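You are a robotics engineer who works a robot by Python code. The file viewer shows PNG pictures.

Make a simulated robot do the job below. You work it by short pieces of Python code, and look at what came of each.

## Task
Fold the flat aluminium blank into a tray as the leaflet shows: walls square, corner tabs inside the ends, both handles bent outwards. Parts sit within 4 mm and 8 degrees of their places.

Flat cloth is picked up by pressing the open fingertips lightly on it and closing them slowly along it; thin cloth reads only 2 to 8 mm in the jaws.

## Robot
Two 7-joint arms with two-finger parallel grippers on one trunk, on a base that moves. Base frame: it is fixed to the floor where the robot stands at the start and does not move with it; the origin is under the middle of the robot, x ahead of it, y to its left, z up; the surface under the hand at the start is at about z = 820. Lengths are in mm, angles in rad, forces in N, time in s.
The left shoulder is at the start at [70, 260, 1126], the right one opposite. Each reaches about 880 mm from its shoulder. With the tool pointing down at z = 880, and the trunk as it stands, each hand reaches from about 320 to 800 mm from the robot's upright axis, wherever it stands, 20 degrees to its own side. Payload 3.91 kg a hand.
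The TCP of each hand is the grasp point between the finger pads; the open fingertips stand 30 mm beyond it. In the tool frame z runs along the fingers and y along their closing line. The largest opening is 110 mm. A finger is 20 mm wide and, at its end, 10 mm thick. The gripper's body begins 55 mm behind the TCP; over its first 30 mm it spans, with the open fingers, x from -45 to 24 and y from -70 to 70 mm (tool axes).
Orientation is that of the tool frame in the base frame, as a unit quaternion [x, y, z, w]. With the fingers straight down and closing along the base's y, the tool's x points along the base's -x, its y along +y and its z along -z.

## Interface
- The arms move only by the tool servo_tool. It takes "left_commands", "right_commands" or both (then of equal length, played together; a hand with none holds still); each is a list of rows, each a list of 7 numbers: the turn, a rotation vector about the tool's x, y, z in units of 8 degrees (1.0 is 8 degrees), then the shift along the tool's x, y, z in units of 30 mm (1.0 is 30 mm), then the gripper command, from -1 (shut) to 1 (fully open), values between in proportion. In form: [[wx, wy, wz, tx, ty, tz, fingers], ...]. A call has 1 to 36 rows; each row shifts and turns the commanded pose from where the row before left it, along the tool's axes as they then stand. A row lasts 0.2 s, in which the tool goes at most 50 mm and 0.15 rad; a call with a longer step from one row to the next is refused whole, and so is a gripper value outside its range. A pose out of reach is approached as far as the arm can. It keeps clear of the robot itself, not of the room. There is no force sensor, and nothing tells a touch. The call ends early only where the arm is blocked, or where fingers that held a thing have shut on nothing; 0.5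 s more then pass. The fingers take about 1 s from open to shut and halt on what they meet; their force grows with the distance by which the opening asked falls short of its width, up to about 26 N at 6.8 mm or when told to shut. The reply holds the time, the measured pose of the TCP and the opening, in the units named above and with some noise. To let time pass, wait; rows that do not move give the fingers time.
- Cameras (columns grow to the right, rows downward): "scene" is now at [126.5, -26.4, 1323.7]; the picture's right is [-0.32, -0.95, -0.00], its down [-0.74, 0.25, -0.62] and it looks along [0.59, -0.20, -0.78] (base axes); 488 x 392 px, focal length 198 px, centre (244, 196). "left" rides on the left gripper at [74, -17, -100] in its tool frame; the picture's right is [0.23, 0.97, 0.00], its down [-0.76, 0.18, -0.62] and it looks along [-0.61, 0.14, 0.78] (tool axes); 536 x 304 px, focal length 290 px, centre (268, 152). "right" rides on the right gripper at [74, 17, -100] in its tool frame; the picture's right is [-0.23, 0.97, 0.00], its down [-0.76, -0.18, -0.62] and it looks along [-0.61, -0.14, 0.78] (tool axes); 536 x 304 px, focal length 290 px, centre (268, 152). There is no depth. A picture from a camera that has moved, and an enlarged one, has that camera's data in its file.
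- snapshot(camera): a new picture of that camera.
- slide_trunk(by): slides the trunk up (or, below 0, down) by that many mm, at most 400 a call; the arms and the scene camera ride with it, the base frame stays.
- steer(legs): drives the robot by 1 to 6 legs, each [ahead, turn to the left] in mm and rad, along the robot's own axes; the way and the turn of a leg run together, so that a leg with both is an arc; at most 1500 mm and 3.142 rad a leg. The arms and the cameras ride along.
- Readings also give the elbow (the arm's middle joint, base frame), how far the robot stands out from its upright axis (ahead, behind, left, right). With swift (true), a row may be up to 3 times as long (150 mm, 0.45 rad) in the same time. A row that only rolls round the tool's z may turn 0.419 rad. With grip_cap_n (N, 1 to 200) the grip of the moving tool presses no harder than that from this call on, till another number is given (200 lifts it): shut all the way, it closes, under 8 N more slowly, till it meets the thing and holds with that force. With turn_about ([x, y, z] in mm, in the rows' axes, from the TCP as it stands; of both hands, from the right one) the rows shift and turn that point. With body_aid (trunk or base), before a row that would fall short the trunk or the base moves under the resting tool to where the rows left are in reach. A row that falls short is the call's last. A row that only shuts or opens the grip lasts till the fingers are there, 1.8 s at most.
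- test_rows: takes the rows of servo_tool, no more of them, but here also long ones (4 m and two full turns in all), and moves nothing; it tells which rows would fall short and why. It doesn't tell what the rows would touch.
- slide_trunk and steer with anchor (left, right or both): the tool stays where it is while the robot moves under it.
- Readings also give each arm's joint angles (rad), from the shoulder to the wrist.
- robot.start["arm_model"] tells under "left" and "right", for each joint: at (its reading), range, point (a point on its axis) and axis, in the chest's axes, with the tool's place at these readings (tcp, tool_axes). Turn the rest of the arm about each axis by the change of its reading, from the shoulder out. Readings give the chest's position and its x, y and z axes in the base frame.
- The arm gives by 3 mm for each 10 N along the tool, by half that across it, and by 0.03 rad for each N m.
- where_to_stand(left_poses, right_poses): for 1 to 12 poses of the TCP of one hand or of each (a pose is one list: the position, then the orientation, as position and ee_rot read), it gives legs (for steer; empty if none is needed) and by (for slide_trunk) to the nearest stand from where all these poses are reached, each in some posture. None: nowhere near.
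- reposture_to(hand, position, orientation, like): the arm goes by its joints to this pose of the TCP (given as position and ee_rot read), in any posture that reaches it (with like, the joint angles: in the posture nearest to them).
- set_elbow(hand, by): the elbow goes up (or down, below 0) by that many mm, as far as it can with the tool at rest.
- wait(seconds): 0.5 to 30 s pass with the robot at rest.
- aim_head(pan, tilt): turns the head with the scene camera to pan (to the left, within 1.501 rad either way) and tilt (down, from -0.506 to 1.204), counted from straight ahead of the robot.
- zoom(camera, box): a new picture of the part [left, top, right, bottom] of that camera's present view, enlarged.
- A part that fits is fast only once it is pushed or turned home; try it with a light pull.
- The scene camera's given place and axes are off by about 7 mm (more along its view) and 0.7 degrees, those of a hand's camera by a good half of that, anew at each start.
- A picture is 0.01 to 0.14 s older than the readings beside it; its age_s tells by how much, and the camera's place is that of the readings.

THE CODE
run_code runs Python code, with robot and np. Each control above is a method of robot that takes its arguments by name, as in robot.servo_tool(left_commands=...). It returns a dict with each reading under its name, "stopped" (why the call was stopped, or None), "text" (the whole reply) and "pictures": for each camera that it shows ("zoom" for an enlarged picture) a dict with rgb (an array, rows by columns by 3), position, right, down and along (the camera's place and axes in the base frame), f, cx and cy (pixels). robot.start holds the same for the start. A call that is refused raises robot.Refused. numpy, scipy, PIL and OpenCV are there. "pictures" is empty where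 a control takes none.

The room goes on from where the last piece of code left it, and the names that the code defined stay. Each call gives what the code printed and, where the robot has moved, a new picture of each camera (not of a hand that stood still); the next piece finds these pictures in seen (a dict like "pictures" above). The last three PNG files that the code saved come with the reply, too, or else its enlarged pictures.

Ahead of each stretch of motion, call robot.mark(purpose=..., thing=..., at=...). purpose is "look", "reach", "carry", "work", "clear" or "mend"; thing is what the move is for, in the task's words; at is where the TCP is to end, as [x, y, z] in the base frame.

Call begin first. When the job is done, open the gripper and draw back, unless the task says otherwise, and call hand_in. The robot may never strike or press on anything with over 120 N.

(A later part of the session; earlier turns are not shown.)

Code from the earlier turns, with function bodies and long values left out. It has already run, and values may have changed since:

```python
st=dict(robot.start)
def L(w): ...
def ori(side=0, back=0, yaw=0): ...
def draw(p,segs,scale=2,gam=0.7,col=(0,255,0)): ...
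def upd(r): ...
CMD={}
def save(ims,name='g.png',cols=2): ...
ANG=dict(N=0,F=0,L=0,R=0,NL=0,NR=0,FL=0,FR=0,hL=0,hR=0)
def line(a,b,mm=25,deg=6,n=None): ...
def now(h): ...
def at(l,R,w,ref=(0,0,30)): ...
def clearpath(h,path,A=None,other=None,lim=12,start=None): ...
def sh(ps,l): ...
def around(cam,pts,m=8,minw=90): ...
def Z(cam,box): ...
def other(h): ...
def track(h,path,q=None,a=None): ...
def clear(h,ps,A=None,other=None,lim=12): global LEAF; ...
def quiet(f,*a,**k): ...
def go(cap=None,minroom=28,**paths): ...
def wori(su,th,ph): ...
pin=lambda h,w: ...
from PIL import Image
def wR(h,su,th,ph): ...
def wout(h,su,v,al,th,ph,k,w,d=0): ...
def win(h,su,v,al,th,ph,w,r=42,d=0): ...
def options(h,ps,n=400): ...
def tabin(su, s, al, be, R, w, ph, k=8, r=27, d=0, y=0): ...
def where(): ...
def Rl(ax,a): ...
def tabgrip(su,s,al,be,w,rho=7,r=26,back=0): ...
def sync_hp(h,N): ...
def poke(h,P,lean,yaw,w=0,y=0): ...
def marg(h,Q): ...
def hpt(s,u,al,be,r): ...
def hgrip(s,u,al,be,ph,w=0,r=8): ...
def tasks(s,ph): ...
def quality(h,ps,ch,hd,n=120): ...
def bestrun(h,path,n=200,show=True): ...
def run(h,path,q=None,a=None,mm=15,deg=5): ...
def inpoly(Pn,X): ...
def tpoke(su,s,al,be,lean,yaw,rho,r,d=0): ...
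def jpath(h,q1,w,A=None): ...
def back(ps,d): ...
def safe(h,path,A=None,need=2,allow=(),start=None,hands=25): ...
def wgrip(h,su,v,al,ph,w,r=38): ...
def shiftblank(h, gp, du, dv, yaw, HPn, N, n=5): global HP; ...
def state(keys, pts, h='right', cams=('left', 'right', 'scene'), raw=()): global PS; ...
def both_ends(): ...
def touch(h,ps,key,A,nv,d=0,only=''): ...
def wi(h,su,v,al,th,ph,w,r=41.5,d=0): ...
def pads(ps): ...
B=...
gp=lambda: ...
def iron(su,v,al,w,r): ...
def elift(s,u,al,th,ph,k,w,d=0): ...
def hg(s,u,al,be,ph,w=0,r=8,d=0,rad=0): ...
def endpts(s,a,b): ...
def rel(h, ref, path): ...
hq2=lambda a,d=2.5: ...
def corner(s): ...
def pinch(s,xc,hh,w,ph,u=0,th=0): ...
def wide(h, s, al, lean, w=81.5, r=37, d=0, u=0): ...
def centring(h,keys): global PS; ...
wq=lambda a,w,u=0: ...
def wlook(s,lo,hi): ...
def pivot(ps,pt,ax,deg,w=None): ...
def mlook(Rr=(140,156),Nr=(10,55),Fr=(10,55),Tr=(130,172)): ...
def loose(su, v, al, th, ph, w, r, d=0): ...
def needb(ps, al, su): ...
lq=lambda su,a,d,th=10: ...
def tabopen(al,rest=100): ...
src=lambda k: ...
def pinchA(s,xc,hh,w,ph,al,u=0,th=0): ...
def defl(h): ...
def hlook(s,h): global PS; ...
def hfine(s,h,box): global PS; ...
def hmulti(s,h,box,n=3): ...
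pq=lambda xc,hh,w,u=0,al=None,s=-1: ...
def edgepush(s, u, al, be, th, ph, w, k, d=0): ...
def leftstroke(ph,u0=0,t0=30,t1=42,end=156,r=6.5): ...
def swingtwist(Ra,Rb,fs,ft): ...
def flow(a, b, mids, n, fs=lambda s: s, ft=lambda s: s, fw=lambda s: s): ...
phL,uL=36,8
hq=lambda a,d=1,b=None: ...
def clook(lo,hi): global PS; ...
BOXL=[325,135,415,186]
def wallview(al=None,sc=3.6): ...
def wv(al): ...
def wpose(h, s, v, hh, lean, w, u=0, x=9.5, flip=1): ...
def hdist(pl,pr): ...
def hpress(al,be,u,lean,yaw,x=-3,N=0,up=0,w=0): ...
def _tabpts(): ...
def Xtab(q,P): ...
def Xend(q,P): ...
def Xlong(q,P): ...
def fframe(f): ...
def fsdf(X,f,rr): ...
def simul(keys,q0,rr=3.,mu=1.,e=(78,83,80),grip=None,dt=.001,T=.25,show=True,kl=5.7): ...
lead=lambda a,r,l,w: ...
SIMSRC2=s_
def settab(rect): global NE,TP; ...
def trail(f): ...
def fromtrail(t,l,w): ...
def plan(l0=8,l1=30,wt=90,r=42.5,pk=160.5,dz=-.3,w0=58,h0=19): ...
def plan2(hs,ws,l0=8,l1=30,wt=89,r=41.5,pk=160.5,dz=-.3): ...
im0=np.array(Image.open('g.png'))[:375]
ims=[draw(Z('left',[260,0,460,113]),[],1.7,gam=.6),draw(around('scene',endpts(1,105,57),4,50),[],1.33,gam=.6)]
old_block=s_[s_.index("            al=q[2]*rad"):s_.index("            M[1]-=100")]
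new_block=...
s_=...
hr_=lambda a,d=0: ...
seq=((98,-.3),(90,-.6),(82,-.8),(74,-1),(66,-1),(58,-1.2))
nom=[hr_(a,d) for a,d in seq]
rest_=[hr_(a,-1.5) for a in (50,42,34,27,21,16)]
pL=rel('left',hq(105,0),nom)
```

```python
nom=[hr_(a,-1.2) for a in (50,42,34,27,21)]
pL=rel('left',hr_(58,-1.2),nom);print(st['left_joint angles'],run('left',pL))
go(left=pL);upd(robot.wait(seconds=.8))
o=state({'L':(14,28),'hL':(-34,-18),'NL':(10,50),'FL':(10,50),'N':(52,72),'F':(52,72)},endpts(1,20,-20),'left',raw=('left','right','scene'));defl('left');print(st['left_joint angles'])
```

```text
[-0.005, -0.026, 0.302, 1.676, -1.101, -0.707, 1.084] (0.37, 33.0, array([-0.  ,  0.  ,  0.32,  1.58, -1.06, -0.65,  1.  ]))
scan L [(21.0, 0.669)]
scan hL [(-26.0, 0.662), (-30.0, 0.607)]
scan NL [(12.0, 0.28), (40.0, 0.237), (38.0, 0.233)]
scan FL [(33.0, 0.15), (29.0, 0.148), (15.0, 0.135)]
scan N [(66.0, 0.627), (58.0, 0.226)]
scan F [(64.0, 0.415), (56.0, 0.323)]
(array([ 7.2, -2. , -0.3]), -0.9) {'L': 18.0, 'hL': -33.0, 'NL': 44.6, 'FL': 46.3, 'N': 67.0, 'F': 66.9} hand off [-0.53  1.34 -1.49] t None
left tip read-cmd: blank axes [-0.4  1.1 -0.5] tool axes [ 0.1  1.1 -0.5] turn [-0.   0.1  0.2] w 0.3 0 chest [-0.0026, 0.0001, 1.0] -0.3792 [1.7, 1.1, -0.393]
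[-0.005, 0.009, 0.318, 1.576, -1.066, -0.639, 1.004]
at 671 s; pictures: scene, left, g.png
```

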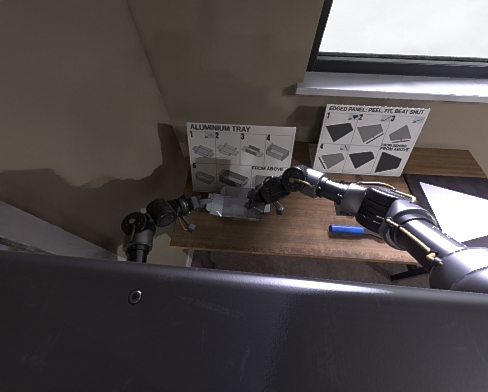

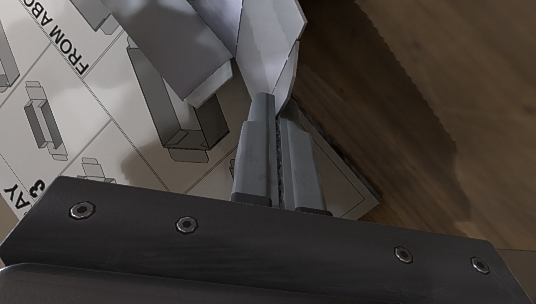

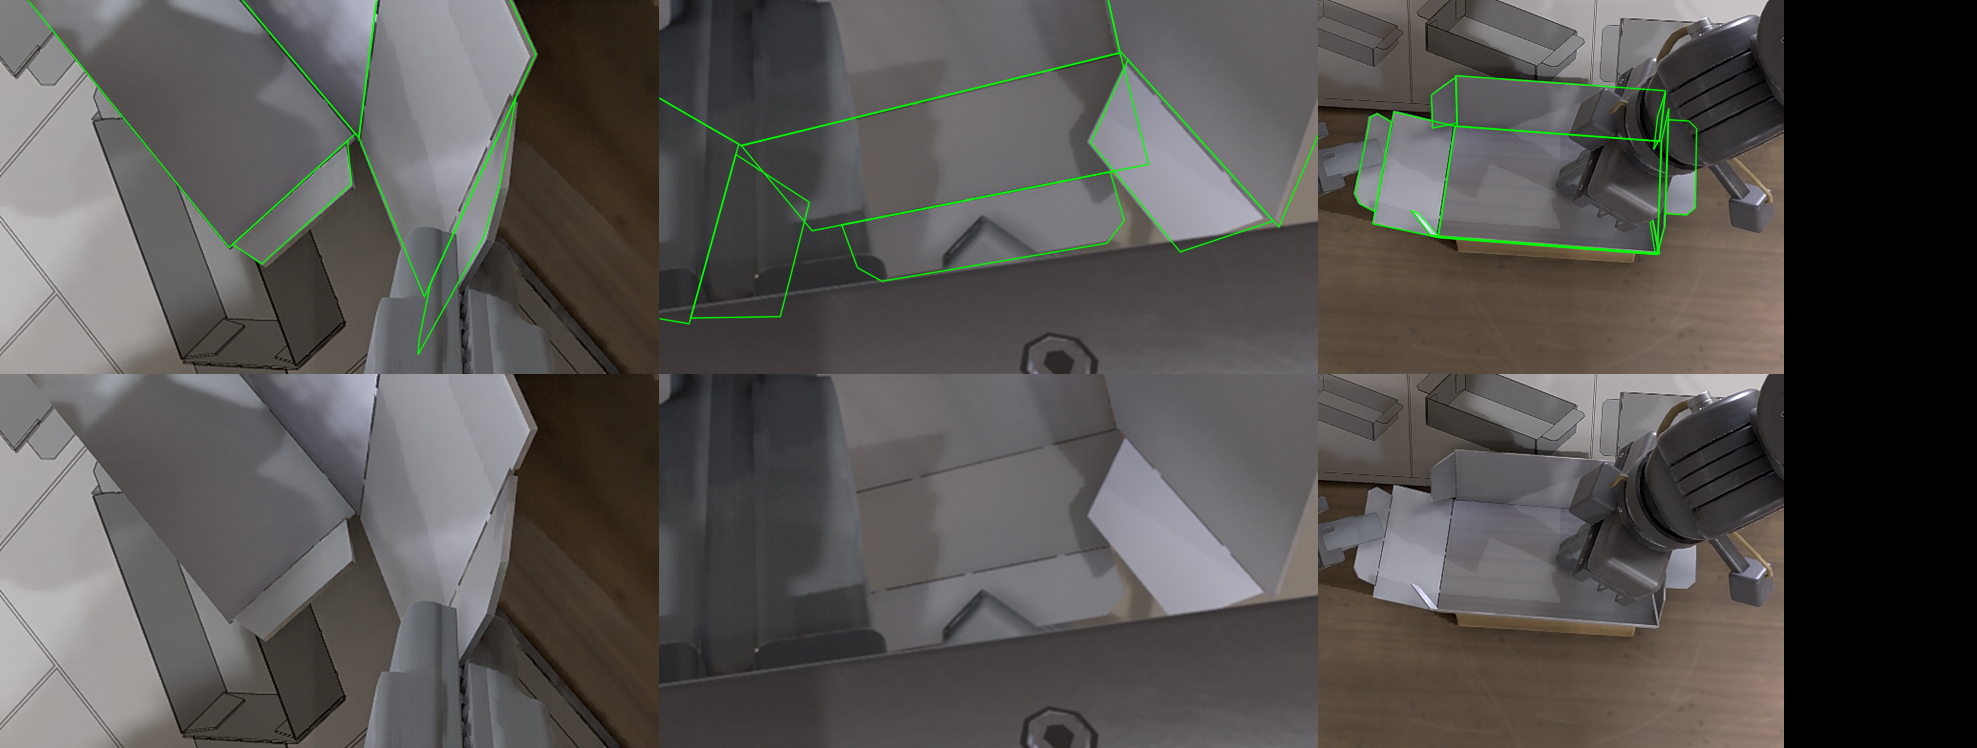

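```python
nom=[hr_(28,-.5),hr_(36,0),hq(44,.5)]+[hq(a,d) for a,d in ((53,1),(62,1),(71,1),(80,1.2),(88,1.4),(95,1.6),(101,2),(107,2),(113,2.2),(119,2.5),(125,2.5),(131,2.5),(137,2.5),(143,2.5),(148,2.5),(151.5,2.5),(153.5,2.5))]
pL=rel('left',hr_(21,-1.2),nom)
robot.mark(purpose='work',thing='left end wall',at=pL[-1][0].tolist())
go(left=pL);upd(robot.wait(seconds=.6));ANG.update(L=150.5,hL=102,NL=165,FL=165,N=60,F=60)
wv(150.5)
```

```text
left tip read-cmd: blank axes [-1.2  3.1  3.2] tool axes [-1.6  0.2 -4.3] turn [ 0.2 -0.4  0.3] w 0.2 0 chest [-0.0033, 0.0007, 1.0] -0.3792 [1.7, 1.1, -0.393]
at 676 s; pictures: scene, left, g.png
```

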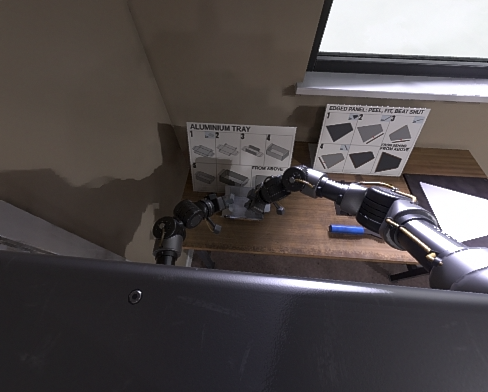

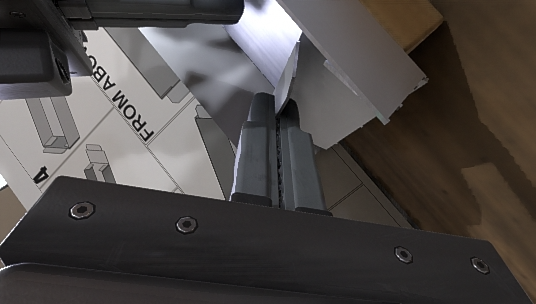

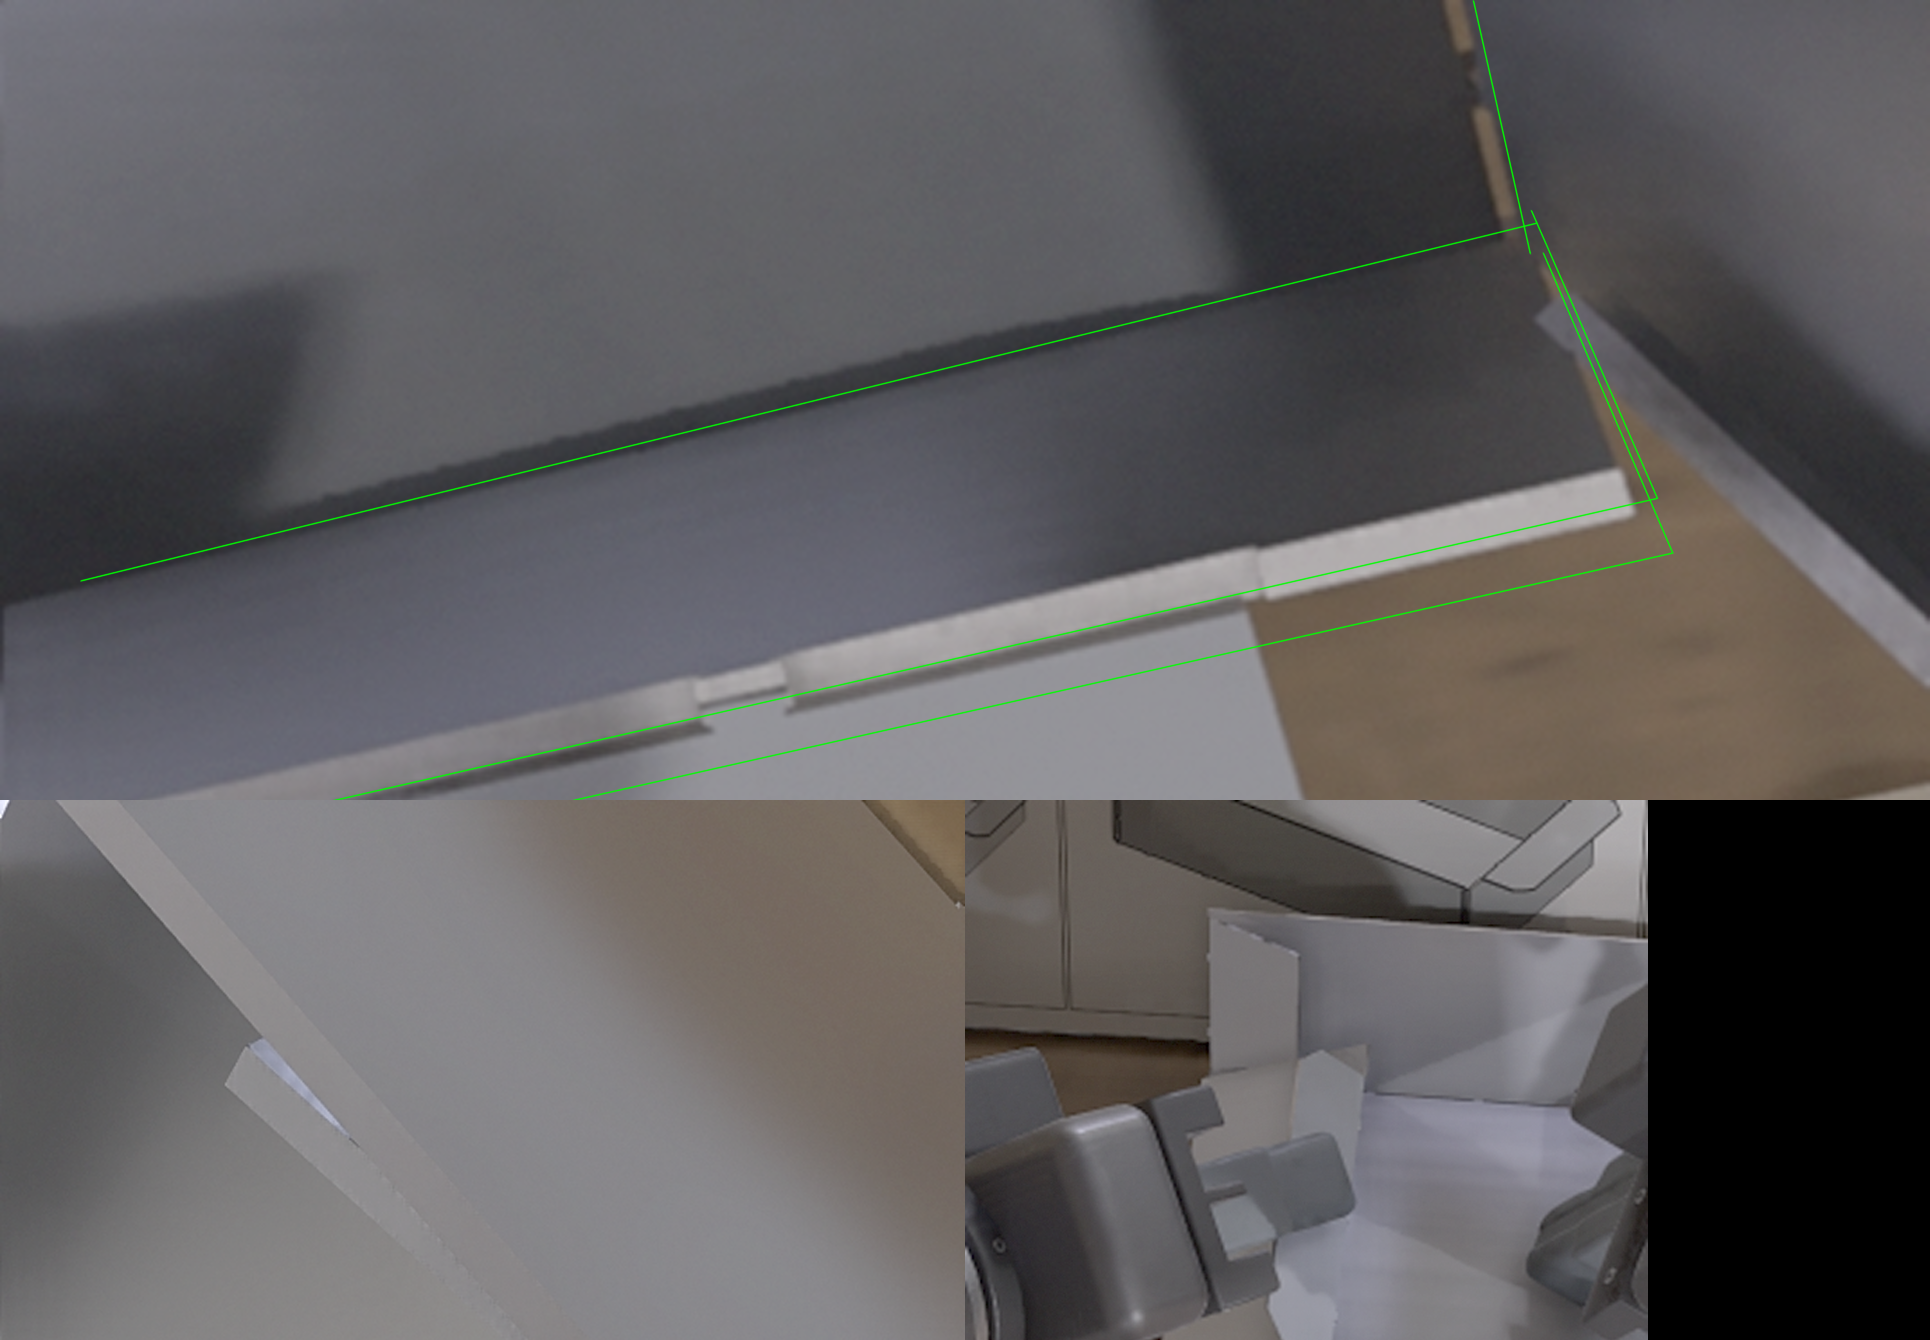

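```python
go(left=rel('left',hq(153.5,2.5),[hq(155.5,2.5)]));upd(robot.wait(seconds=1.5))
wv(154)
```

```text
left tip read-cmd: blank axes [-1.2  2.6  2.1] tool axes [-1.   0.5 -3.3] turn [ 0.2 -0.4  0.3] w 0.2 0 chest [-0.0032, 0.0005, 1.0] -0.3792 [1.7, 1.1, -0.393]
at 678 s; pictures: scene, g.png
```

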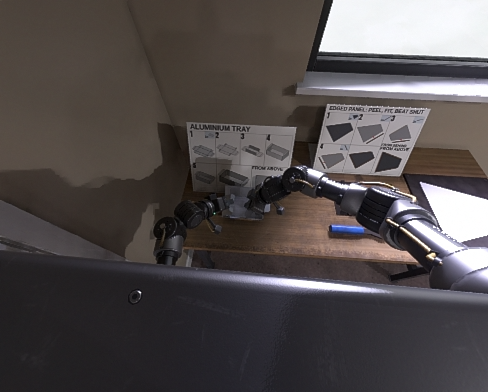

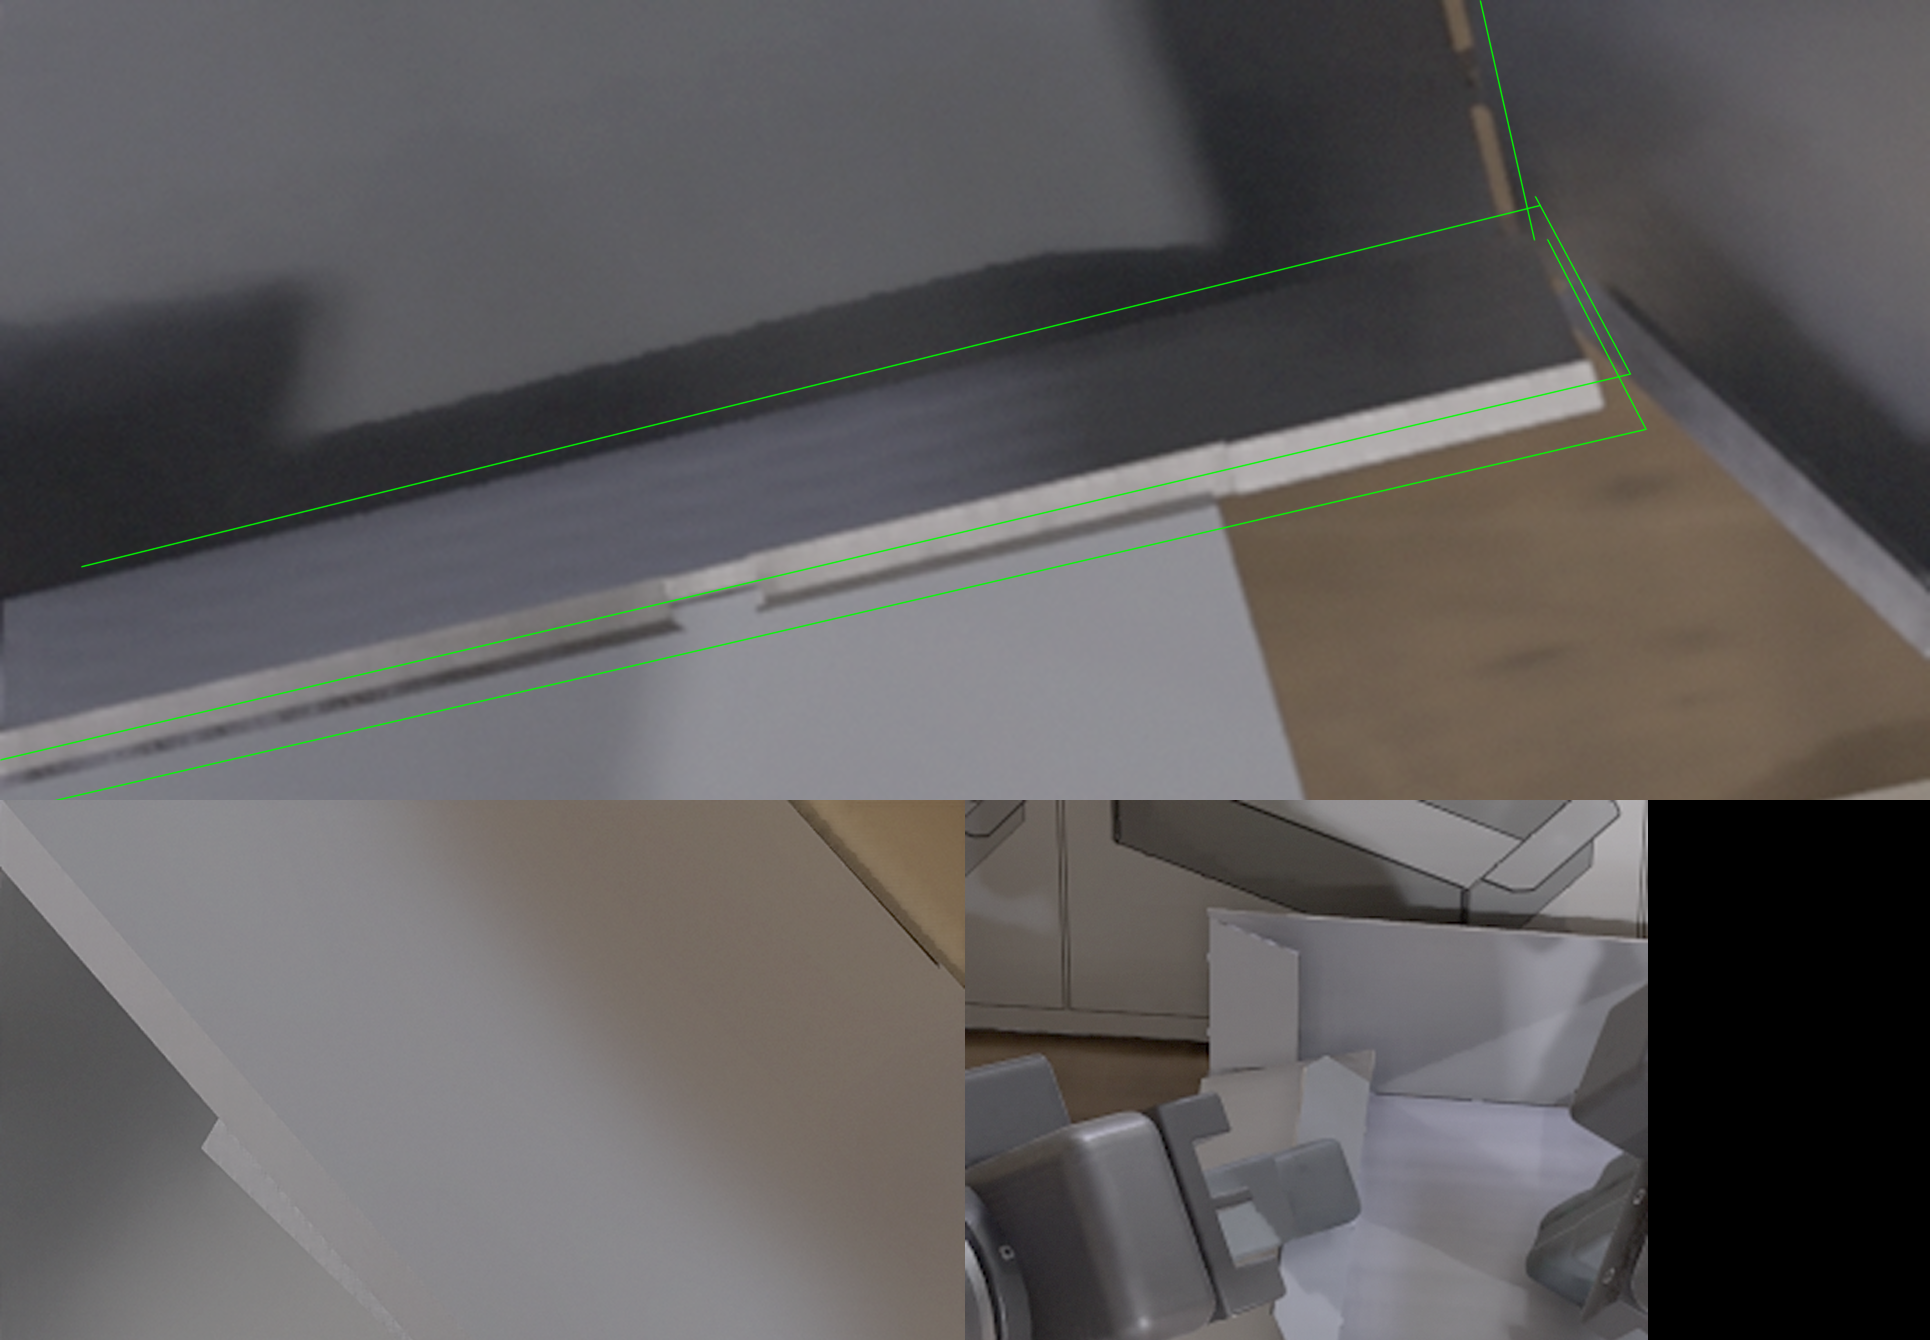

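```python
def bandpos():
    g=Z('right',BOXL)['rgb'].astype(float).mean(2);out=[]
    for x in range(355,430,5):
        c_=g[60:170,x-1:x+2].mean(1);d=np.gradient(c_);i=d.argmax();w_=np.maximum(d[i-2:i+3],0);out.append(60+(w_*np.arange(i-2,i+3)).sum()/w_.sum())
    return np.mean(out)*3.6/34
b0=bandpos()
for i in range(4):
    upd(robot.wait(seconds=.5));cr=b0-bandpos();print(st['t'],round(cr,2))
    if cr>.3: break
wv(155.3);im0=np.array(Image.open('g.png'))[::2,::2]
nom=[hq(a,d) for a,d in ((151,2.2),(145,1.8),(138,1.4),(130,1),(122,.6),(114,.3),(107,0))]+[hq(101,0,56)]
pL=rel('left',hq(155.5,2.5),nom);go(left=pL)
o=state({'L':(94,108),'hL':(48,66),'N':(58,72),'F':(58,72),'NL':(100,135),'FL':(100,135)},endpts(1,101,56),'left',raw=('left','right','scene'));defl('left');print(st['left_joint angles'])
save([np.array(Image.open('g.png')),im0],'g.png',1)
```

```text
678.0 0.36
left tip read-cmd: blank axes [-1.1  2.4  1.9] tool axes [-0.9  0.5 -3.1] turn [ 0.2 -0.4  0.3] w 0.2 0 chest [-0.0031, 0.0005, 1.0] -0.3792 [1.7, 1.1, -0.393]
scan L [(100.0, 0.572), (102.0, 0.499), (106.0, 0.338)]
scan hL [(56.0, 0.621), (60.0, 0.551), (52.0, 0.519)]
scan N [(68.0, 0.515), (64.0, 0.463)]
scan F [(60.0, 0.285), (70.0, 0.186), (67.0, 0.184)]
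scan NL [(111.0, 0.703), (116.0, 0.578)]
scan FL [(105.0, 0.218), (108.0, 0.21), (118.0, 0.137)]
(array([ 7.7, -1.8, -0.3]), -0.8) {'L': 101.0, 'hL': 56.4, 'N': 63.4, 'F': 61.2, 'NL': 112.2, 'FL': 110.8} hand off [-2.16  1.11 -0.48] t None
left tip read-cmd: blank axes [-2.1  1.3  0.9] tool axes [ 0.8  0.3 -2.5] turn [-0.2 -0.1  0.5] w 0.2 0 chest [-0.0027, 0.0005, 1.0] -0.3791 [1.7, 1.1, -0.393]
[-0.009, -0.098, 0.284, 1.684, -1.072, -0.73, 1.063]
at 680 s; pictures: scene, left, g.png
```

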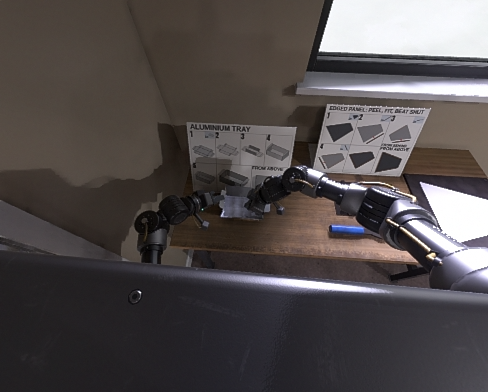

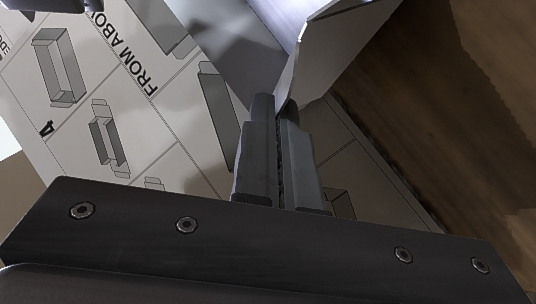

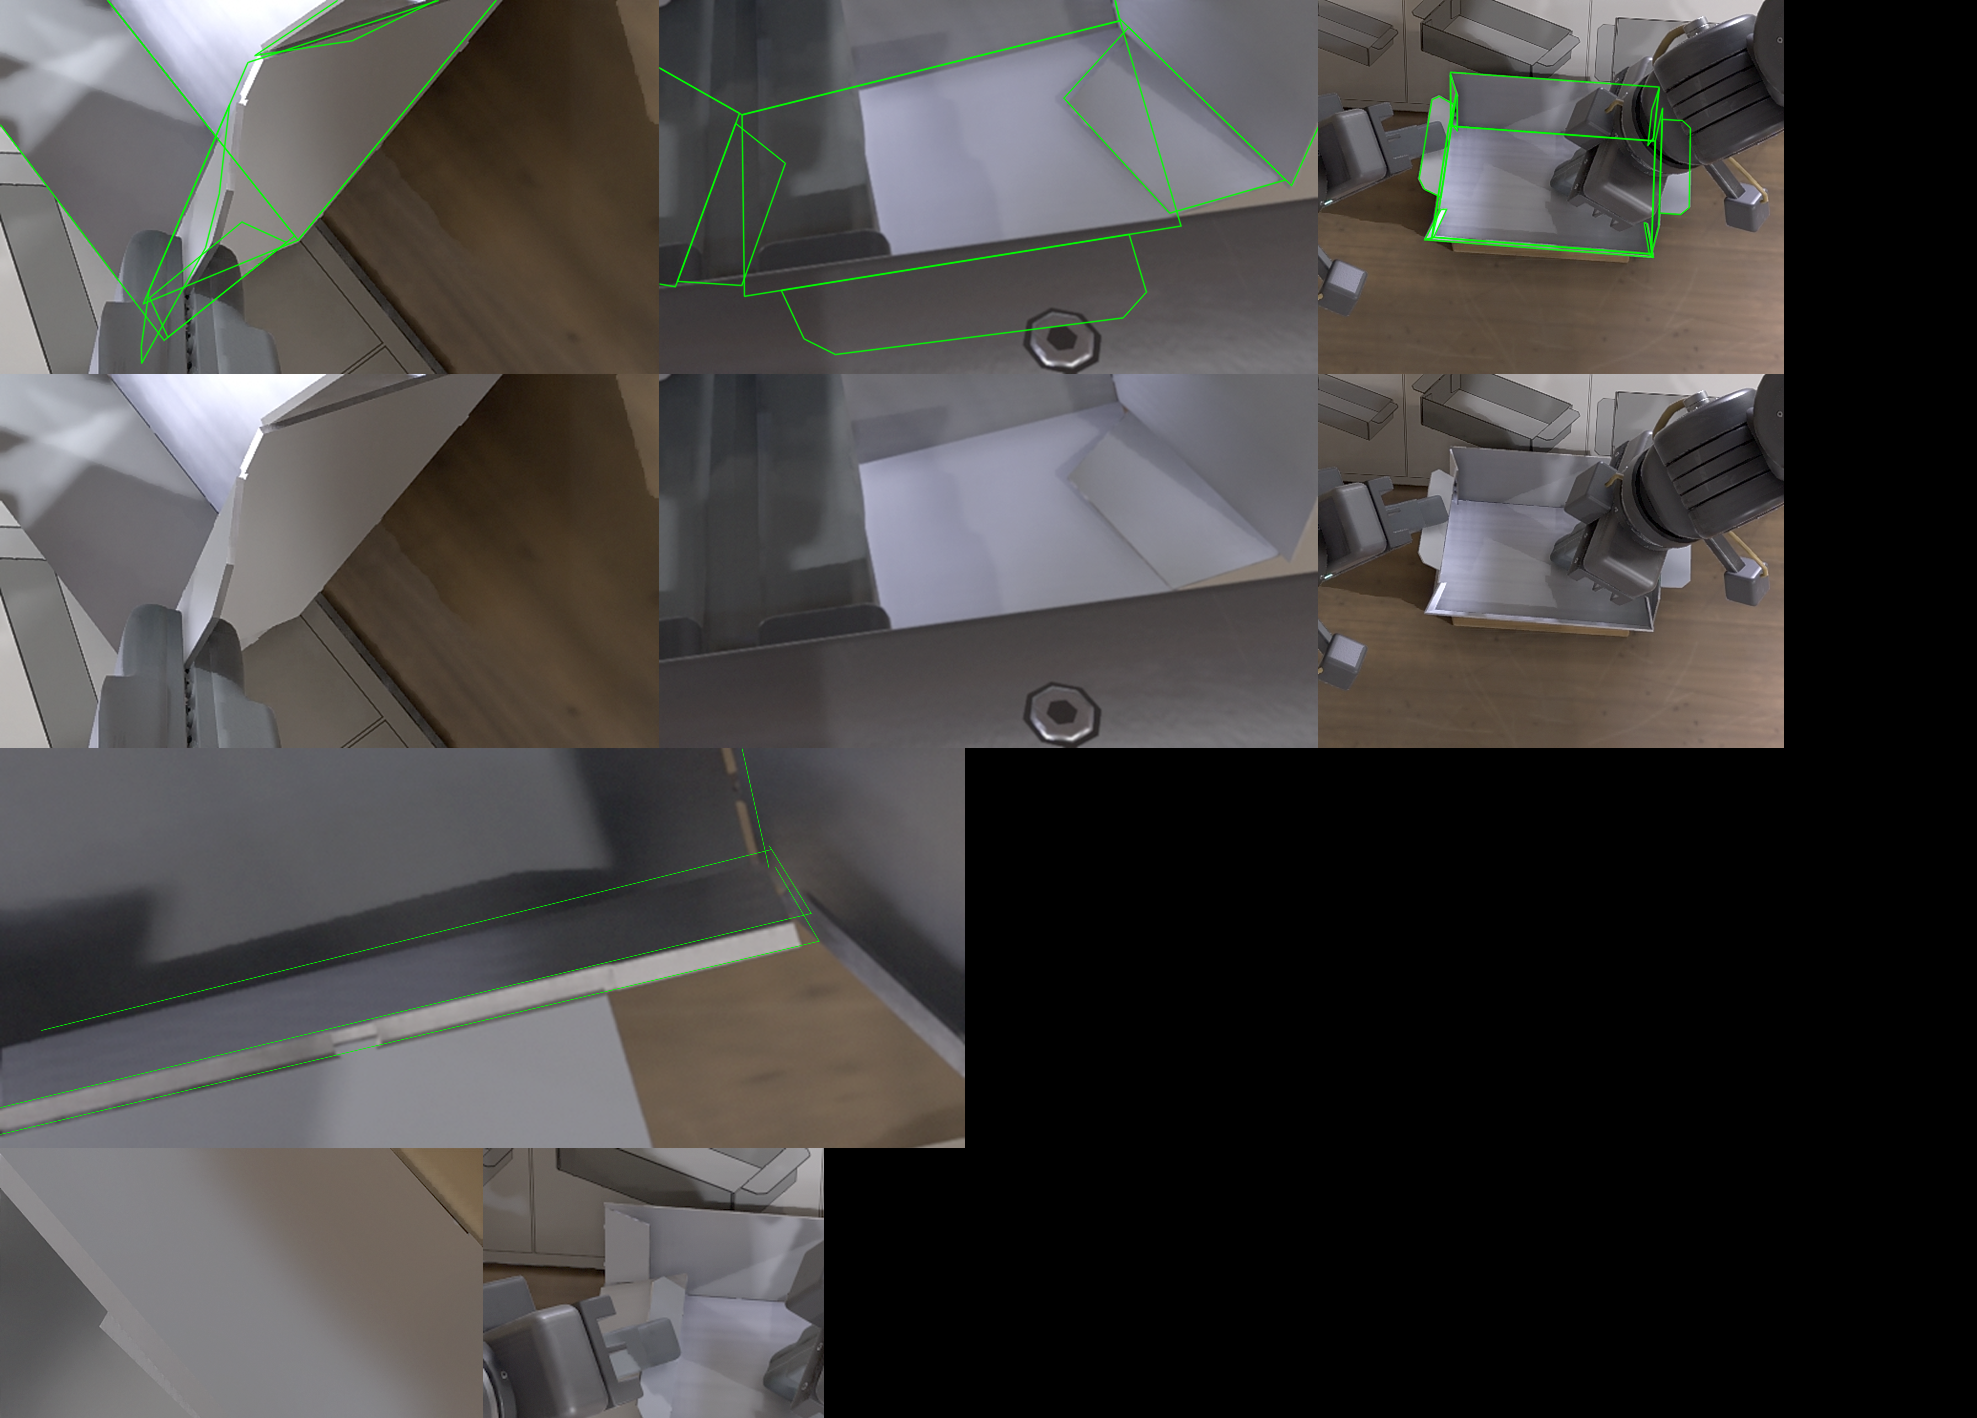

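```python
g0=(*CMD['left'],14);g1=sh((*CMD['left'],26),(0,5,0));a1=back(sh(g1,(0,3,0)),24)
A_={'L':87,'hL':58,'NL':95,'FL':95,'N':67,'F':67}
for php,thp in ((12,0),(14,0),(16,0),(18,0),(16,-3),(16,3)):
    hov=pinchA(1,5,72,20,php,87,u=-5,th=thp)
    for fs,name in ((lambda s:s,'even'),):
        pL=[g0,g1,g1]+line(g1,a1,n=3)+flow(a1,hov,[(-10,103,80)],9,fs,fs)
        Q=quiet(track,'left',pL+[pinchA(1,5,33,10,php,87,u=-5,th=thp)]);print(php,thp,marg('left',Q).min(),run('left',pL),run('left',pL+[pinchA(1,5,33,10,php,87,u=-5,th=thp)]))
print(clearpath('left',pL[2:],A_,other('left'),start=g1),L(a1[0]+30*a1[1][:,2]))
```

```text
12 0 0.03 (0.03, -30.0, array([ 0.96,  0.37, -1.31,  1.6 , -1.44, -0.73,  2.64])) (0.03, -30.0, array([ 0.91,  0.36, -1.33,  1.51, -1.29, -0.76,  2.5 ]))
14 0 0.03 (0.03, -27.0, array([ 0.94,  0.37, -1.29,  1.63, -1.44, -0.78,  2.65])) (0.03, -27.0, array([ 0.88,  0.37, -1.32,  1.54, -1.28, -0.81,  2.49]))
16 0 0.03 (0.03, -25.0, array([ 0.92,  0.38, -1.27,  1.65, -1.44, -0.83,  2.65])) (0.03, -25.0, array([ 0.86,  0.38, -1.3 ,  1.56, -1.26, -0.86,  2.47]))
18 0 0.03 (0.03, 52.0, array([ 0.25, -0.23,  0.14,  1.68, -1.41, -1.74,  1.28])) (0.03, 52.0, array([ 0.3 ,  0.06, -0.27,  1.58, -1.29, -1.47,  1.57]))
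16 -3 0.03 (0.03, 52.0, array([ 0.28, -0.24,  0.12,  1.65, -1.4 , -1.81,  1.27])) (0.03, 52.0, array([ 0.32, -0.01, -0.21,  1.53, -1.36, -1.57,  1.57]))
16 3 0.03 (0.03, -25.0, array([ 0.83,  0.4 , -1.14,  1.67, -1.43, -0.86,  2.55])) (0.03, -25.0, array([ 0.77,  0.4 , -1.16,  1.58, -1.24, -0.88,  2.36]))
{'tip+1:L': 4.8, 'tip+1:hL': 1.7, 'fin+1:hL': 1.8} [ -8.34 103.69  70.47]
at 680 s; pictures: none, as the robot has not moved
```

```python
for php in (22,26,30,35):
  for thp in (0,6,12,18):
    hov=pinchA(1,5,72,20,php,87,u=0,th=thp)
    pL=[g0,g1,g1]+line(g1,a1,n=3)+flow(a1,hov,[(-8,103,80)],8)
    print(php,thp,run('left',pL),run('left',pL+[pinchA(1,5,33,10,php,87,u=0,th=thp),sh(pinchA(1,5,33,10,php,87,u=0,th=thp),(0,-22,0))]))
```

```text
22 0 (0.29, 52.0, array([ 0.21, -0.05, -0.13,  1.76, -1.04, -1.6 ,  1.18])) (0.29, 23.0, array([ 0.29,  0.13, -0.49,  1.64, -0.86, -1.42,  1.38]))
22 6 (0.03, 52.0, array([ 0.23, -0.14,  0.1 ,  1.72, -1.43, -1.55,  1.37])) (0.03, 16.0, array([ 0.27,  0.14, -0.41,  1.65, -0.97, -1.31,  1.46]))
22 12 (0.03, 25.0, array([ 0.36,  0.24, -0.37,  1.72, -1.44, -1.14,  1.94])) (0.03, 5.0, array([ 0.31,  0.24, -0.48,  1.65, -1.04, -1.13,  1.64]))
22 18 (0.03, 19.0, array([ 0.29,  0.17, -0.17,  1.72, -1.44, -1.09,  1.78])) (0.03, -1.0, array([ 0.22,  0.15, -0.26,  1.64, -1.05, -1.09,  1.46]))
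26 0 (0.29, 19.0, array([ 0.18,  0.1 , -0.37,  1.83, -0.61, -1.51,  1.01])) (0.29, -5.0, array([ 0.26,  0.21, -0.64,  1.71, -0.46, -1.38,  1.15]))
26 6 (0.29, 47.0, array([ 0.14,  0.  , -0.14,  1.83, -0.88, -1.44,  1.09])) (0.29, -6.0, array([ 0.21,  0.18, -0.5 ,  1.72, -0.6 , -1.29,  1.18]))
26 12 (0.27, 52.0, array([ 0.15, -0.06,  0.04,  1.8 , -1.18, -1.37,  1.23])) (0.27, 4.0, array([ 0.15,  0.13, -0.33,  1.72, -0.7 , -1.21,  1.15]))
26 18 (0.13, 50.0, array([ 0.17, -0.04,  0.1 ,  1.77, -1.33, -1.24,  1.37])) (0.13, 28.0, array([ 0.1 ,  0.03, -0.13,  1.7 , -0.82, -1.15,  1.08]))
30 0 (0.29, -15.0, array([ 0.18,  0.22, -0.6 ,  1.87, -0.16, -1.44,  0.82])) (0.29, -22.0, array([ 0.25,  0.26, -0.8 ,  1.74, -0.05, -1.34,  0.91]))
30 6 (0.29, 11.0, array([ 0.09,  0.11, -0.34,  1.88, -0.42, -1.37,  0.85])) (0.29, -18.0, array([ 0.16,  0.21, -0.59,  1.76, -0.21, -1.25,  0.9 ]))
30 12 (0.29, 47.0, array([ 0.06, -0.  , -0.09,  1.87, -0.74, -1.31,  0.94])) (0.29, 4.0, array([ 0.08,  0.13, -0.38,  1.76, -0.39, -1.17,  0.91]))
30 18 (0.28, 52.0, array([ 0.07, -0.06,  0.08,  1.84, -1.02, -1.22,  1.09])) (0.28, 34.0, array([ 0.04,  0.03, -0.17,  1.74, -0.59, -1.11,  0.89]))
35 0 (0.27, -25.0, array([ 0.2 ,  0.28, -0.84,  1.88,  0.47, -1.35,  0.44])) (0.27, -25.0, array([ 0.2 ,  0.22, -0.88,  1.74,  0.5 , -1.24,  0.44]))
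35 6 (0.28, 1.0, array([ 0.05,  0.15, -0.5 ,  1.91,  0.12, -1.28,  0.48])) (0.28, 1.0, array([ 0.08,  0.15, -0.62,  1.77,  0.24, -1.16,  0.47]))
35 12 (0.28, 48.0, array([-0.02,  0.01, -0.21,  1.91, -0.28, -1.22,  0.59])) (0.28, 35.0, array([-0.  ,  0.06, -0.38,  1.78, -0.05, -1.1 ,  0.54]))
35 18 (0.29, 52.0, array([-0.02, -0.08,  0.02,  1.89, -0.65, -1.16,  0.76])) (0.29, 52.0, array([-0.04, -0.04, -0.16,  1.77, -0.33, -1.04,  0.61]))
at 680 s; pictures: none, as the robot has not moved
```

```python
phP,tP,uP=35,22,6
def press(al,be,w,d=0,s=1,u=None):
    # outer fingertip bends the handle: first on its edge, later with the pad's corner on its face; d is along the fingers
    u=uP if u is None else u;t=np.radians(tP);y=np.array([0,s*np.cos(t),-np.sin(t)]);z=np.array([0,-s*np.sin(t),-np.cos(t)])
    P=hpt(s,u,al,be,21.5)-4*y if be+90-al-tP<=90 else hpt(s,u,al,be,17.5)
    return at(P+(d-.7)*z,ori(s*tP,phP),w,(9.5,s*w/2,30))
hov=press(87,58,21,-9)
pL=[g0,g1,g1]+line(g1,a1,n=3)+flow(a1,hov,[(-3,101,79)],5)
safe('left',pL[3:],A_,start=g1,need=1.2);print(run('left',pL+[press(87,b,21,3) for b in (58,90,120,140)]))
robot.mark(purpose='reach',thing='left handle',at=hov[0].tolist())
go(left=pL);ANG.update(A_)
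o=state({'L':(80,94),'hL':(48,72),'N':(60,72),'F':(60,72),'NL':(85,110),'FL':(85,110)},endpts(1,87,58),'left',raw=('left','right','scene'));defl('left');print(st['left_joint angles'])
```

```text
left {'tip+1:L': 7.5, 'tip+1:hL': 1.9, 'fin+1:hL': 4.5}
(0.29, 52.0, array([-0.03, -0.04, -0.06,  1.78, -0.5 , -1.04,  0.69]))
scan L [(82.0, 0.784), (93.0, 0.23)]
scan hL [(60.0, 0.775), (56.0, 0.714)]
scan N [(66.0, 0.402), (68.0, 0.371), (61.0, 0.247)]
scan F [(65.0, 0.338)]
scan NL [(94.0, 0.45), (91.0, 0.437), (103.0, 0.318)]
scan FL [(91.0, 0.338), (88.0, 0.319), (97.0, 0.21)]
(array([ 6.6, -0.2, -0.3]), -0.9) {'L': 83.0, 'hL': 55.3, 'N': 66.5, 'F': 68.4, 'NL': 94.0, 'FL': 94.1} hand off [ 0.24  2.78 -0.99] t None
left tip read-cmd: blank axes [-0.2  3.  -1. ] tool axes [ 0.   3.2 -0.3] turn [-0.4 -0.1  0.1] w 20.3 21.0 chest [-0.0025, 0.0004, 1.0] -0.3791 [1.7, 1.1, -0.393]
[-0.002, -0.079, 0.052, 1.874, -0.731, -1.155, 0.824]
at 683 s; pictures: scene, left, g.png
```

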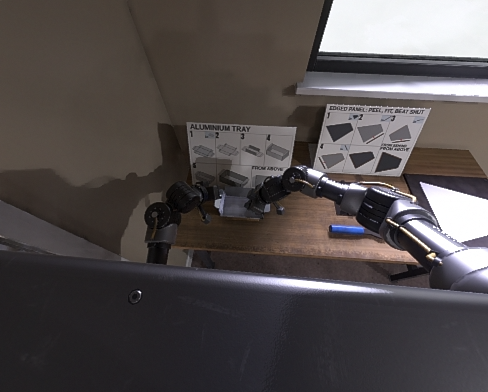

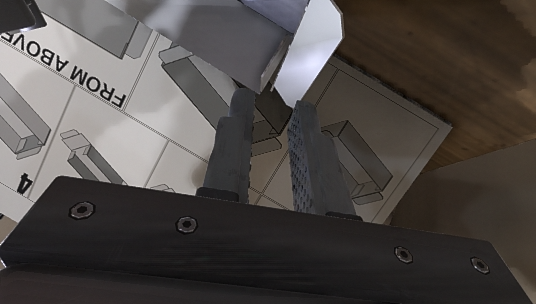

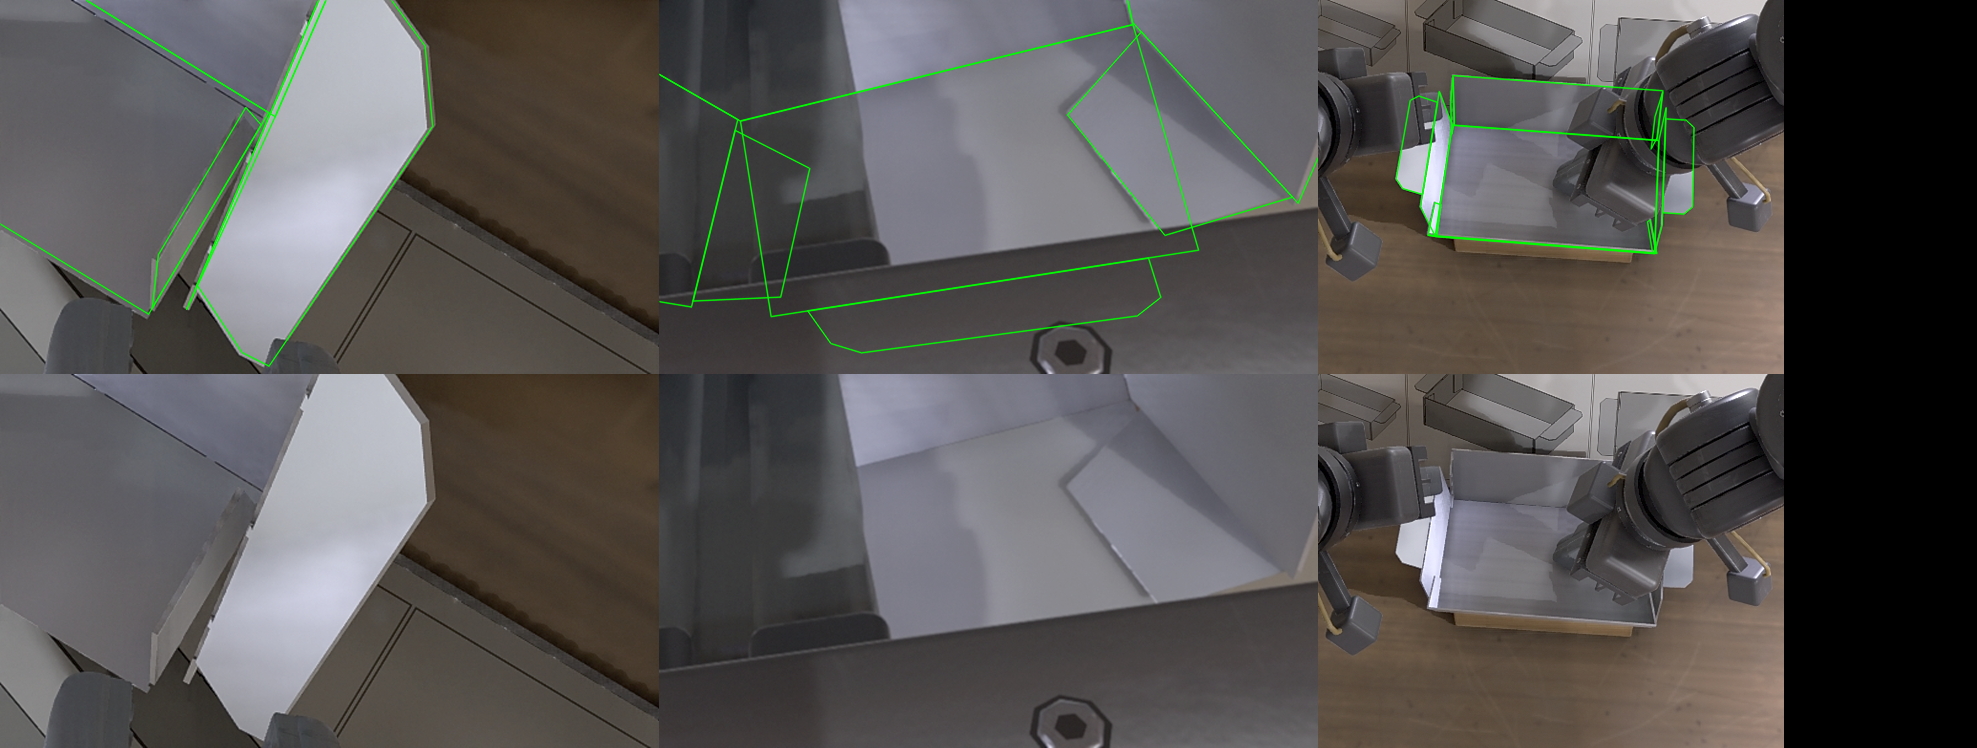

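```python
CMD['left']=(CMD['left'][0]+B@(o*[0,1,.8]),CMD['left'][1]);aL=83
pL=[press(aL,56,21,-4),press(aL,56,21,0)]+[press(aL+1,b,21,d) for b,d in ((68,1),(82,2),(96,2.5),(112,3),(124,3.5))]
print([pads(p) for p in pL[:3]+pL[-2:]])
robot.mark(purpose='work',thing='left handle',at=press(aL,140,12,5)[0].tolist())
go(left=pL)
o=state({'L':(72,92),'hL':(105,135)},endpts(1,83,110),'left',raw=('left','right','scene'));defl('left')
```

```text
[[[6.0, 107.5, 65.3], [6.0, 88.1, 73.2]], [[6.0, 106.0, 61.6], [6.0, 86.6, 69.5]], [[6.0, 106.3, 57.0], [6.0, 86.8, 64.8]], [[6.0, 104.0, 39.5], [6.0, 84.6, 47.3]], [[6.0, 101.8, 36.0], [6.0, 82.3, 43.9]]]
scan L [(91.0, 0.505), (89.0, 0.467), (82.0, 0.233)]
scan hL [(119.0, 0.409), (123.0, 0.345), (113.0, 0.338)]
(array([ 7.5, -0.6, -0.3]), -0.7) {'L': 87.9, 'hL': 126.8} hand off [-1.1  -1.33  3.61] t None
left tip read-cmd: blank axes [-0.8 -1.3  2.9] tool axes [-0.6 -2.3 -2.3] turn [-0.2 -0.4  0.4] w 20.3 21 chest [-0.0026, 0.0006, 1.0] -0.3791 [1.7, 1.1, -0.393]
at 685 s; pictures: scene, left, g.png
```

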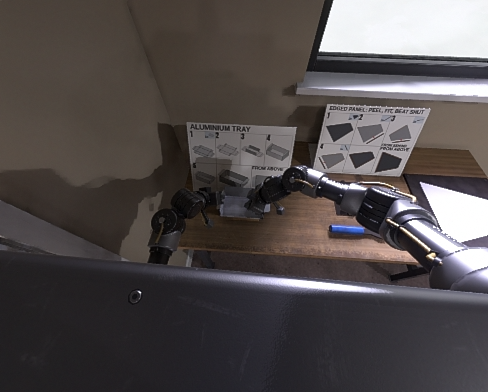

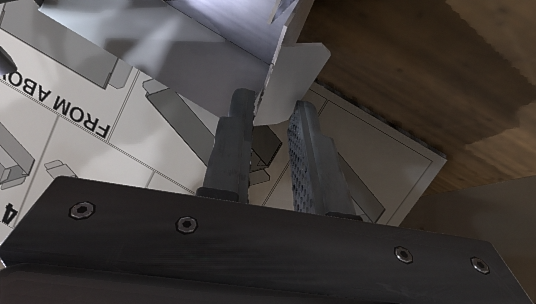

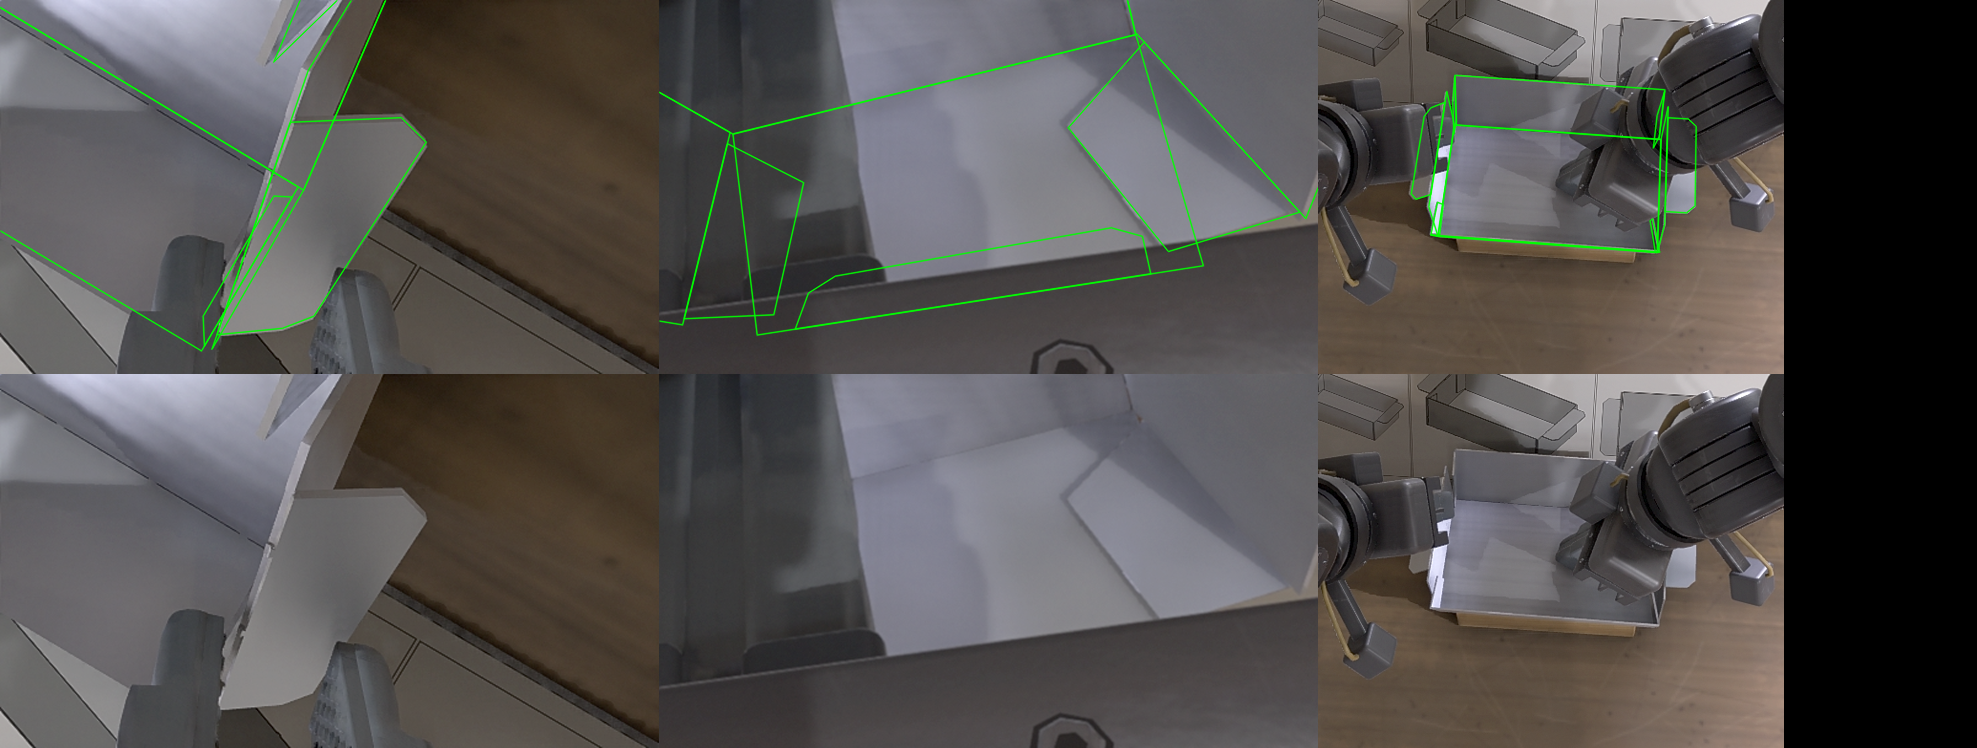

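```python
n0=now('left');pL=[sh(back((n0[0],n0[1],15),-2.5),(0,.3,0)),sh(back((n0[0],n0[1],8),-5),(0,.6,0)),sh(back((n0[0],n0[1],6),-7),(0,.8,0))]
go(left=pL);upd(robot.wait(seconds=1));ANG['hL']=139
o=hlook(1,'left');defl('left')
```

```text
(array([ 7.5, -0.2, -0.3]), -0.5) {'L': 82.2, 'hL': 142.1} hand off [-1.35  1.19  6.08]
left tip read-cmd: blank axes [-1.4  1.5  6.8] tool axes [-2.7 -1.2 -6.4] turn [-0.3 -0.9  0.4] w 9.7 6 chest [-0.0036, 0.0015, 1.0] -0.3791 [1.7, 1.1, -0.393]
at 687 s; pictures: scene, left, g.png
```

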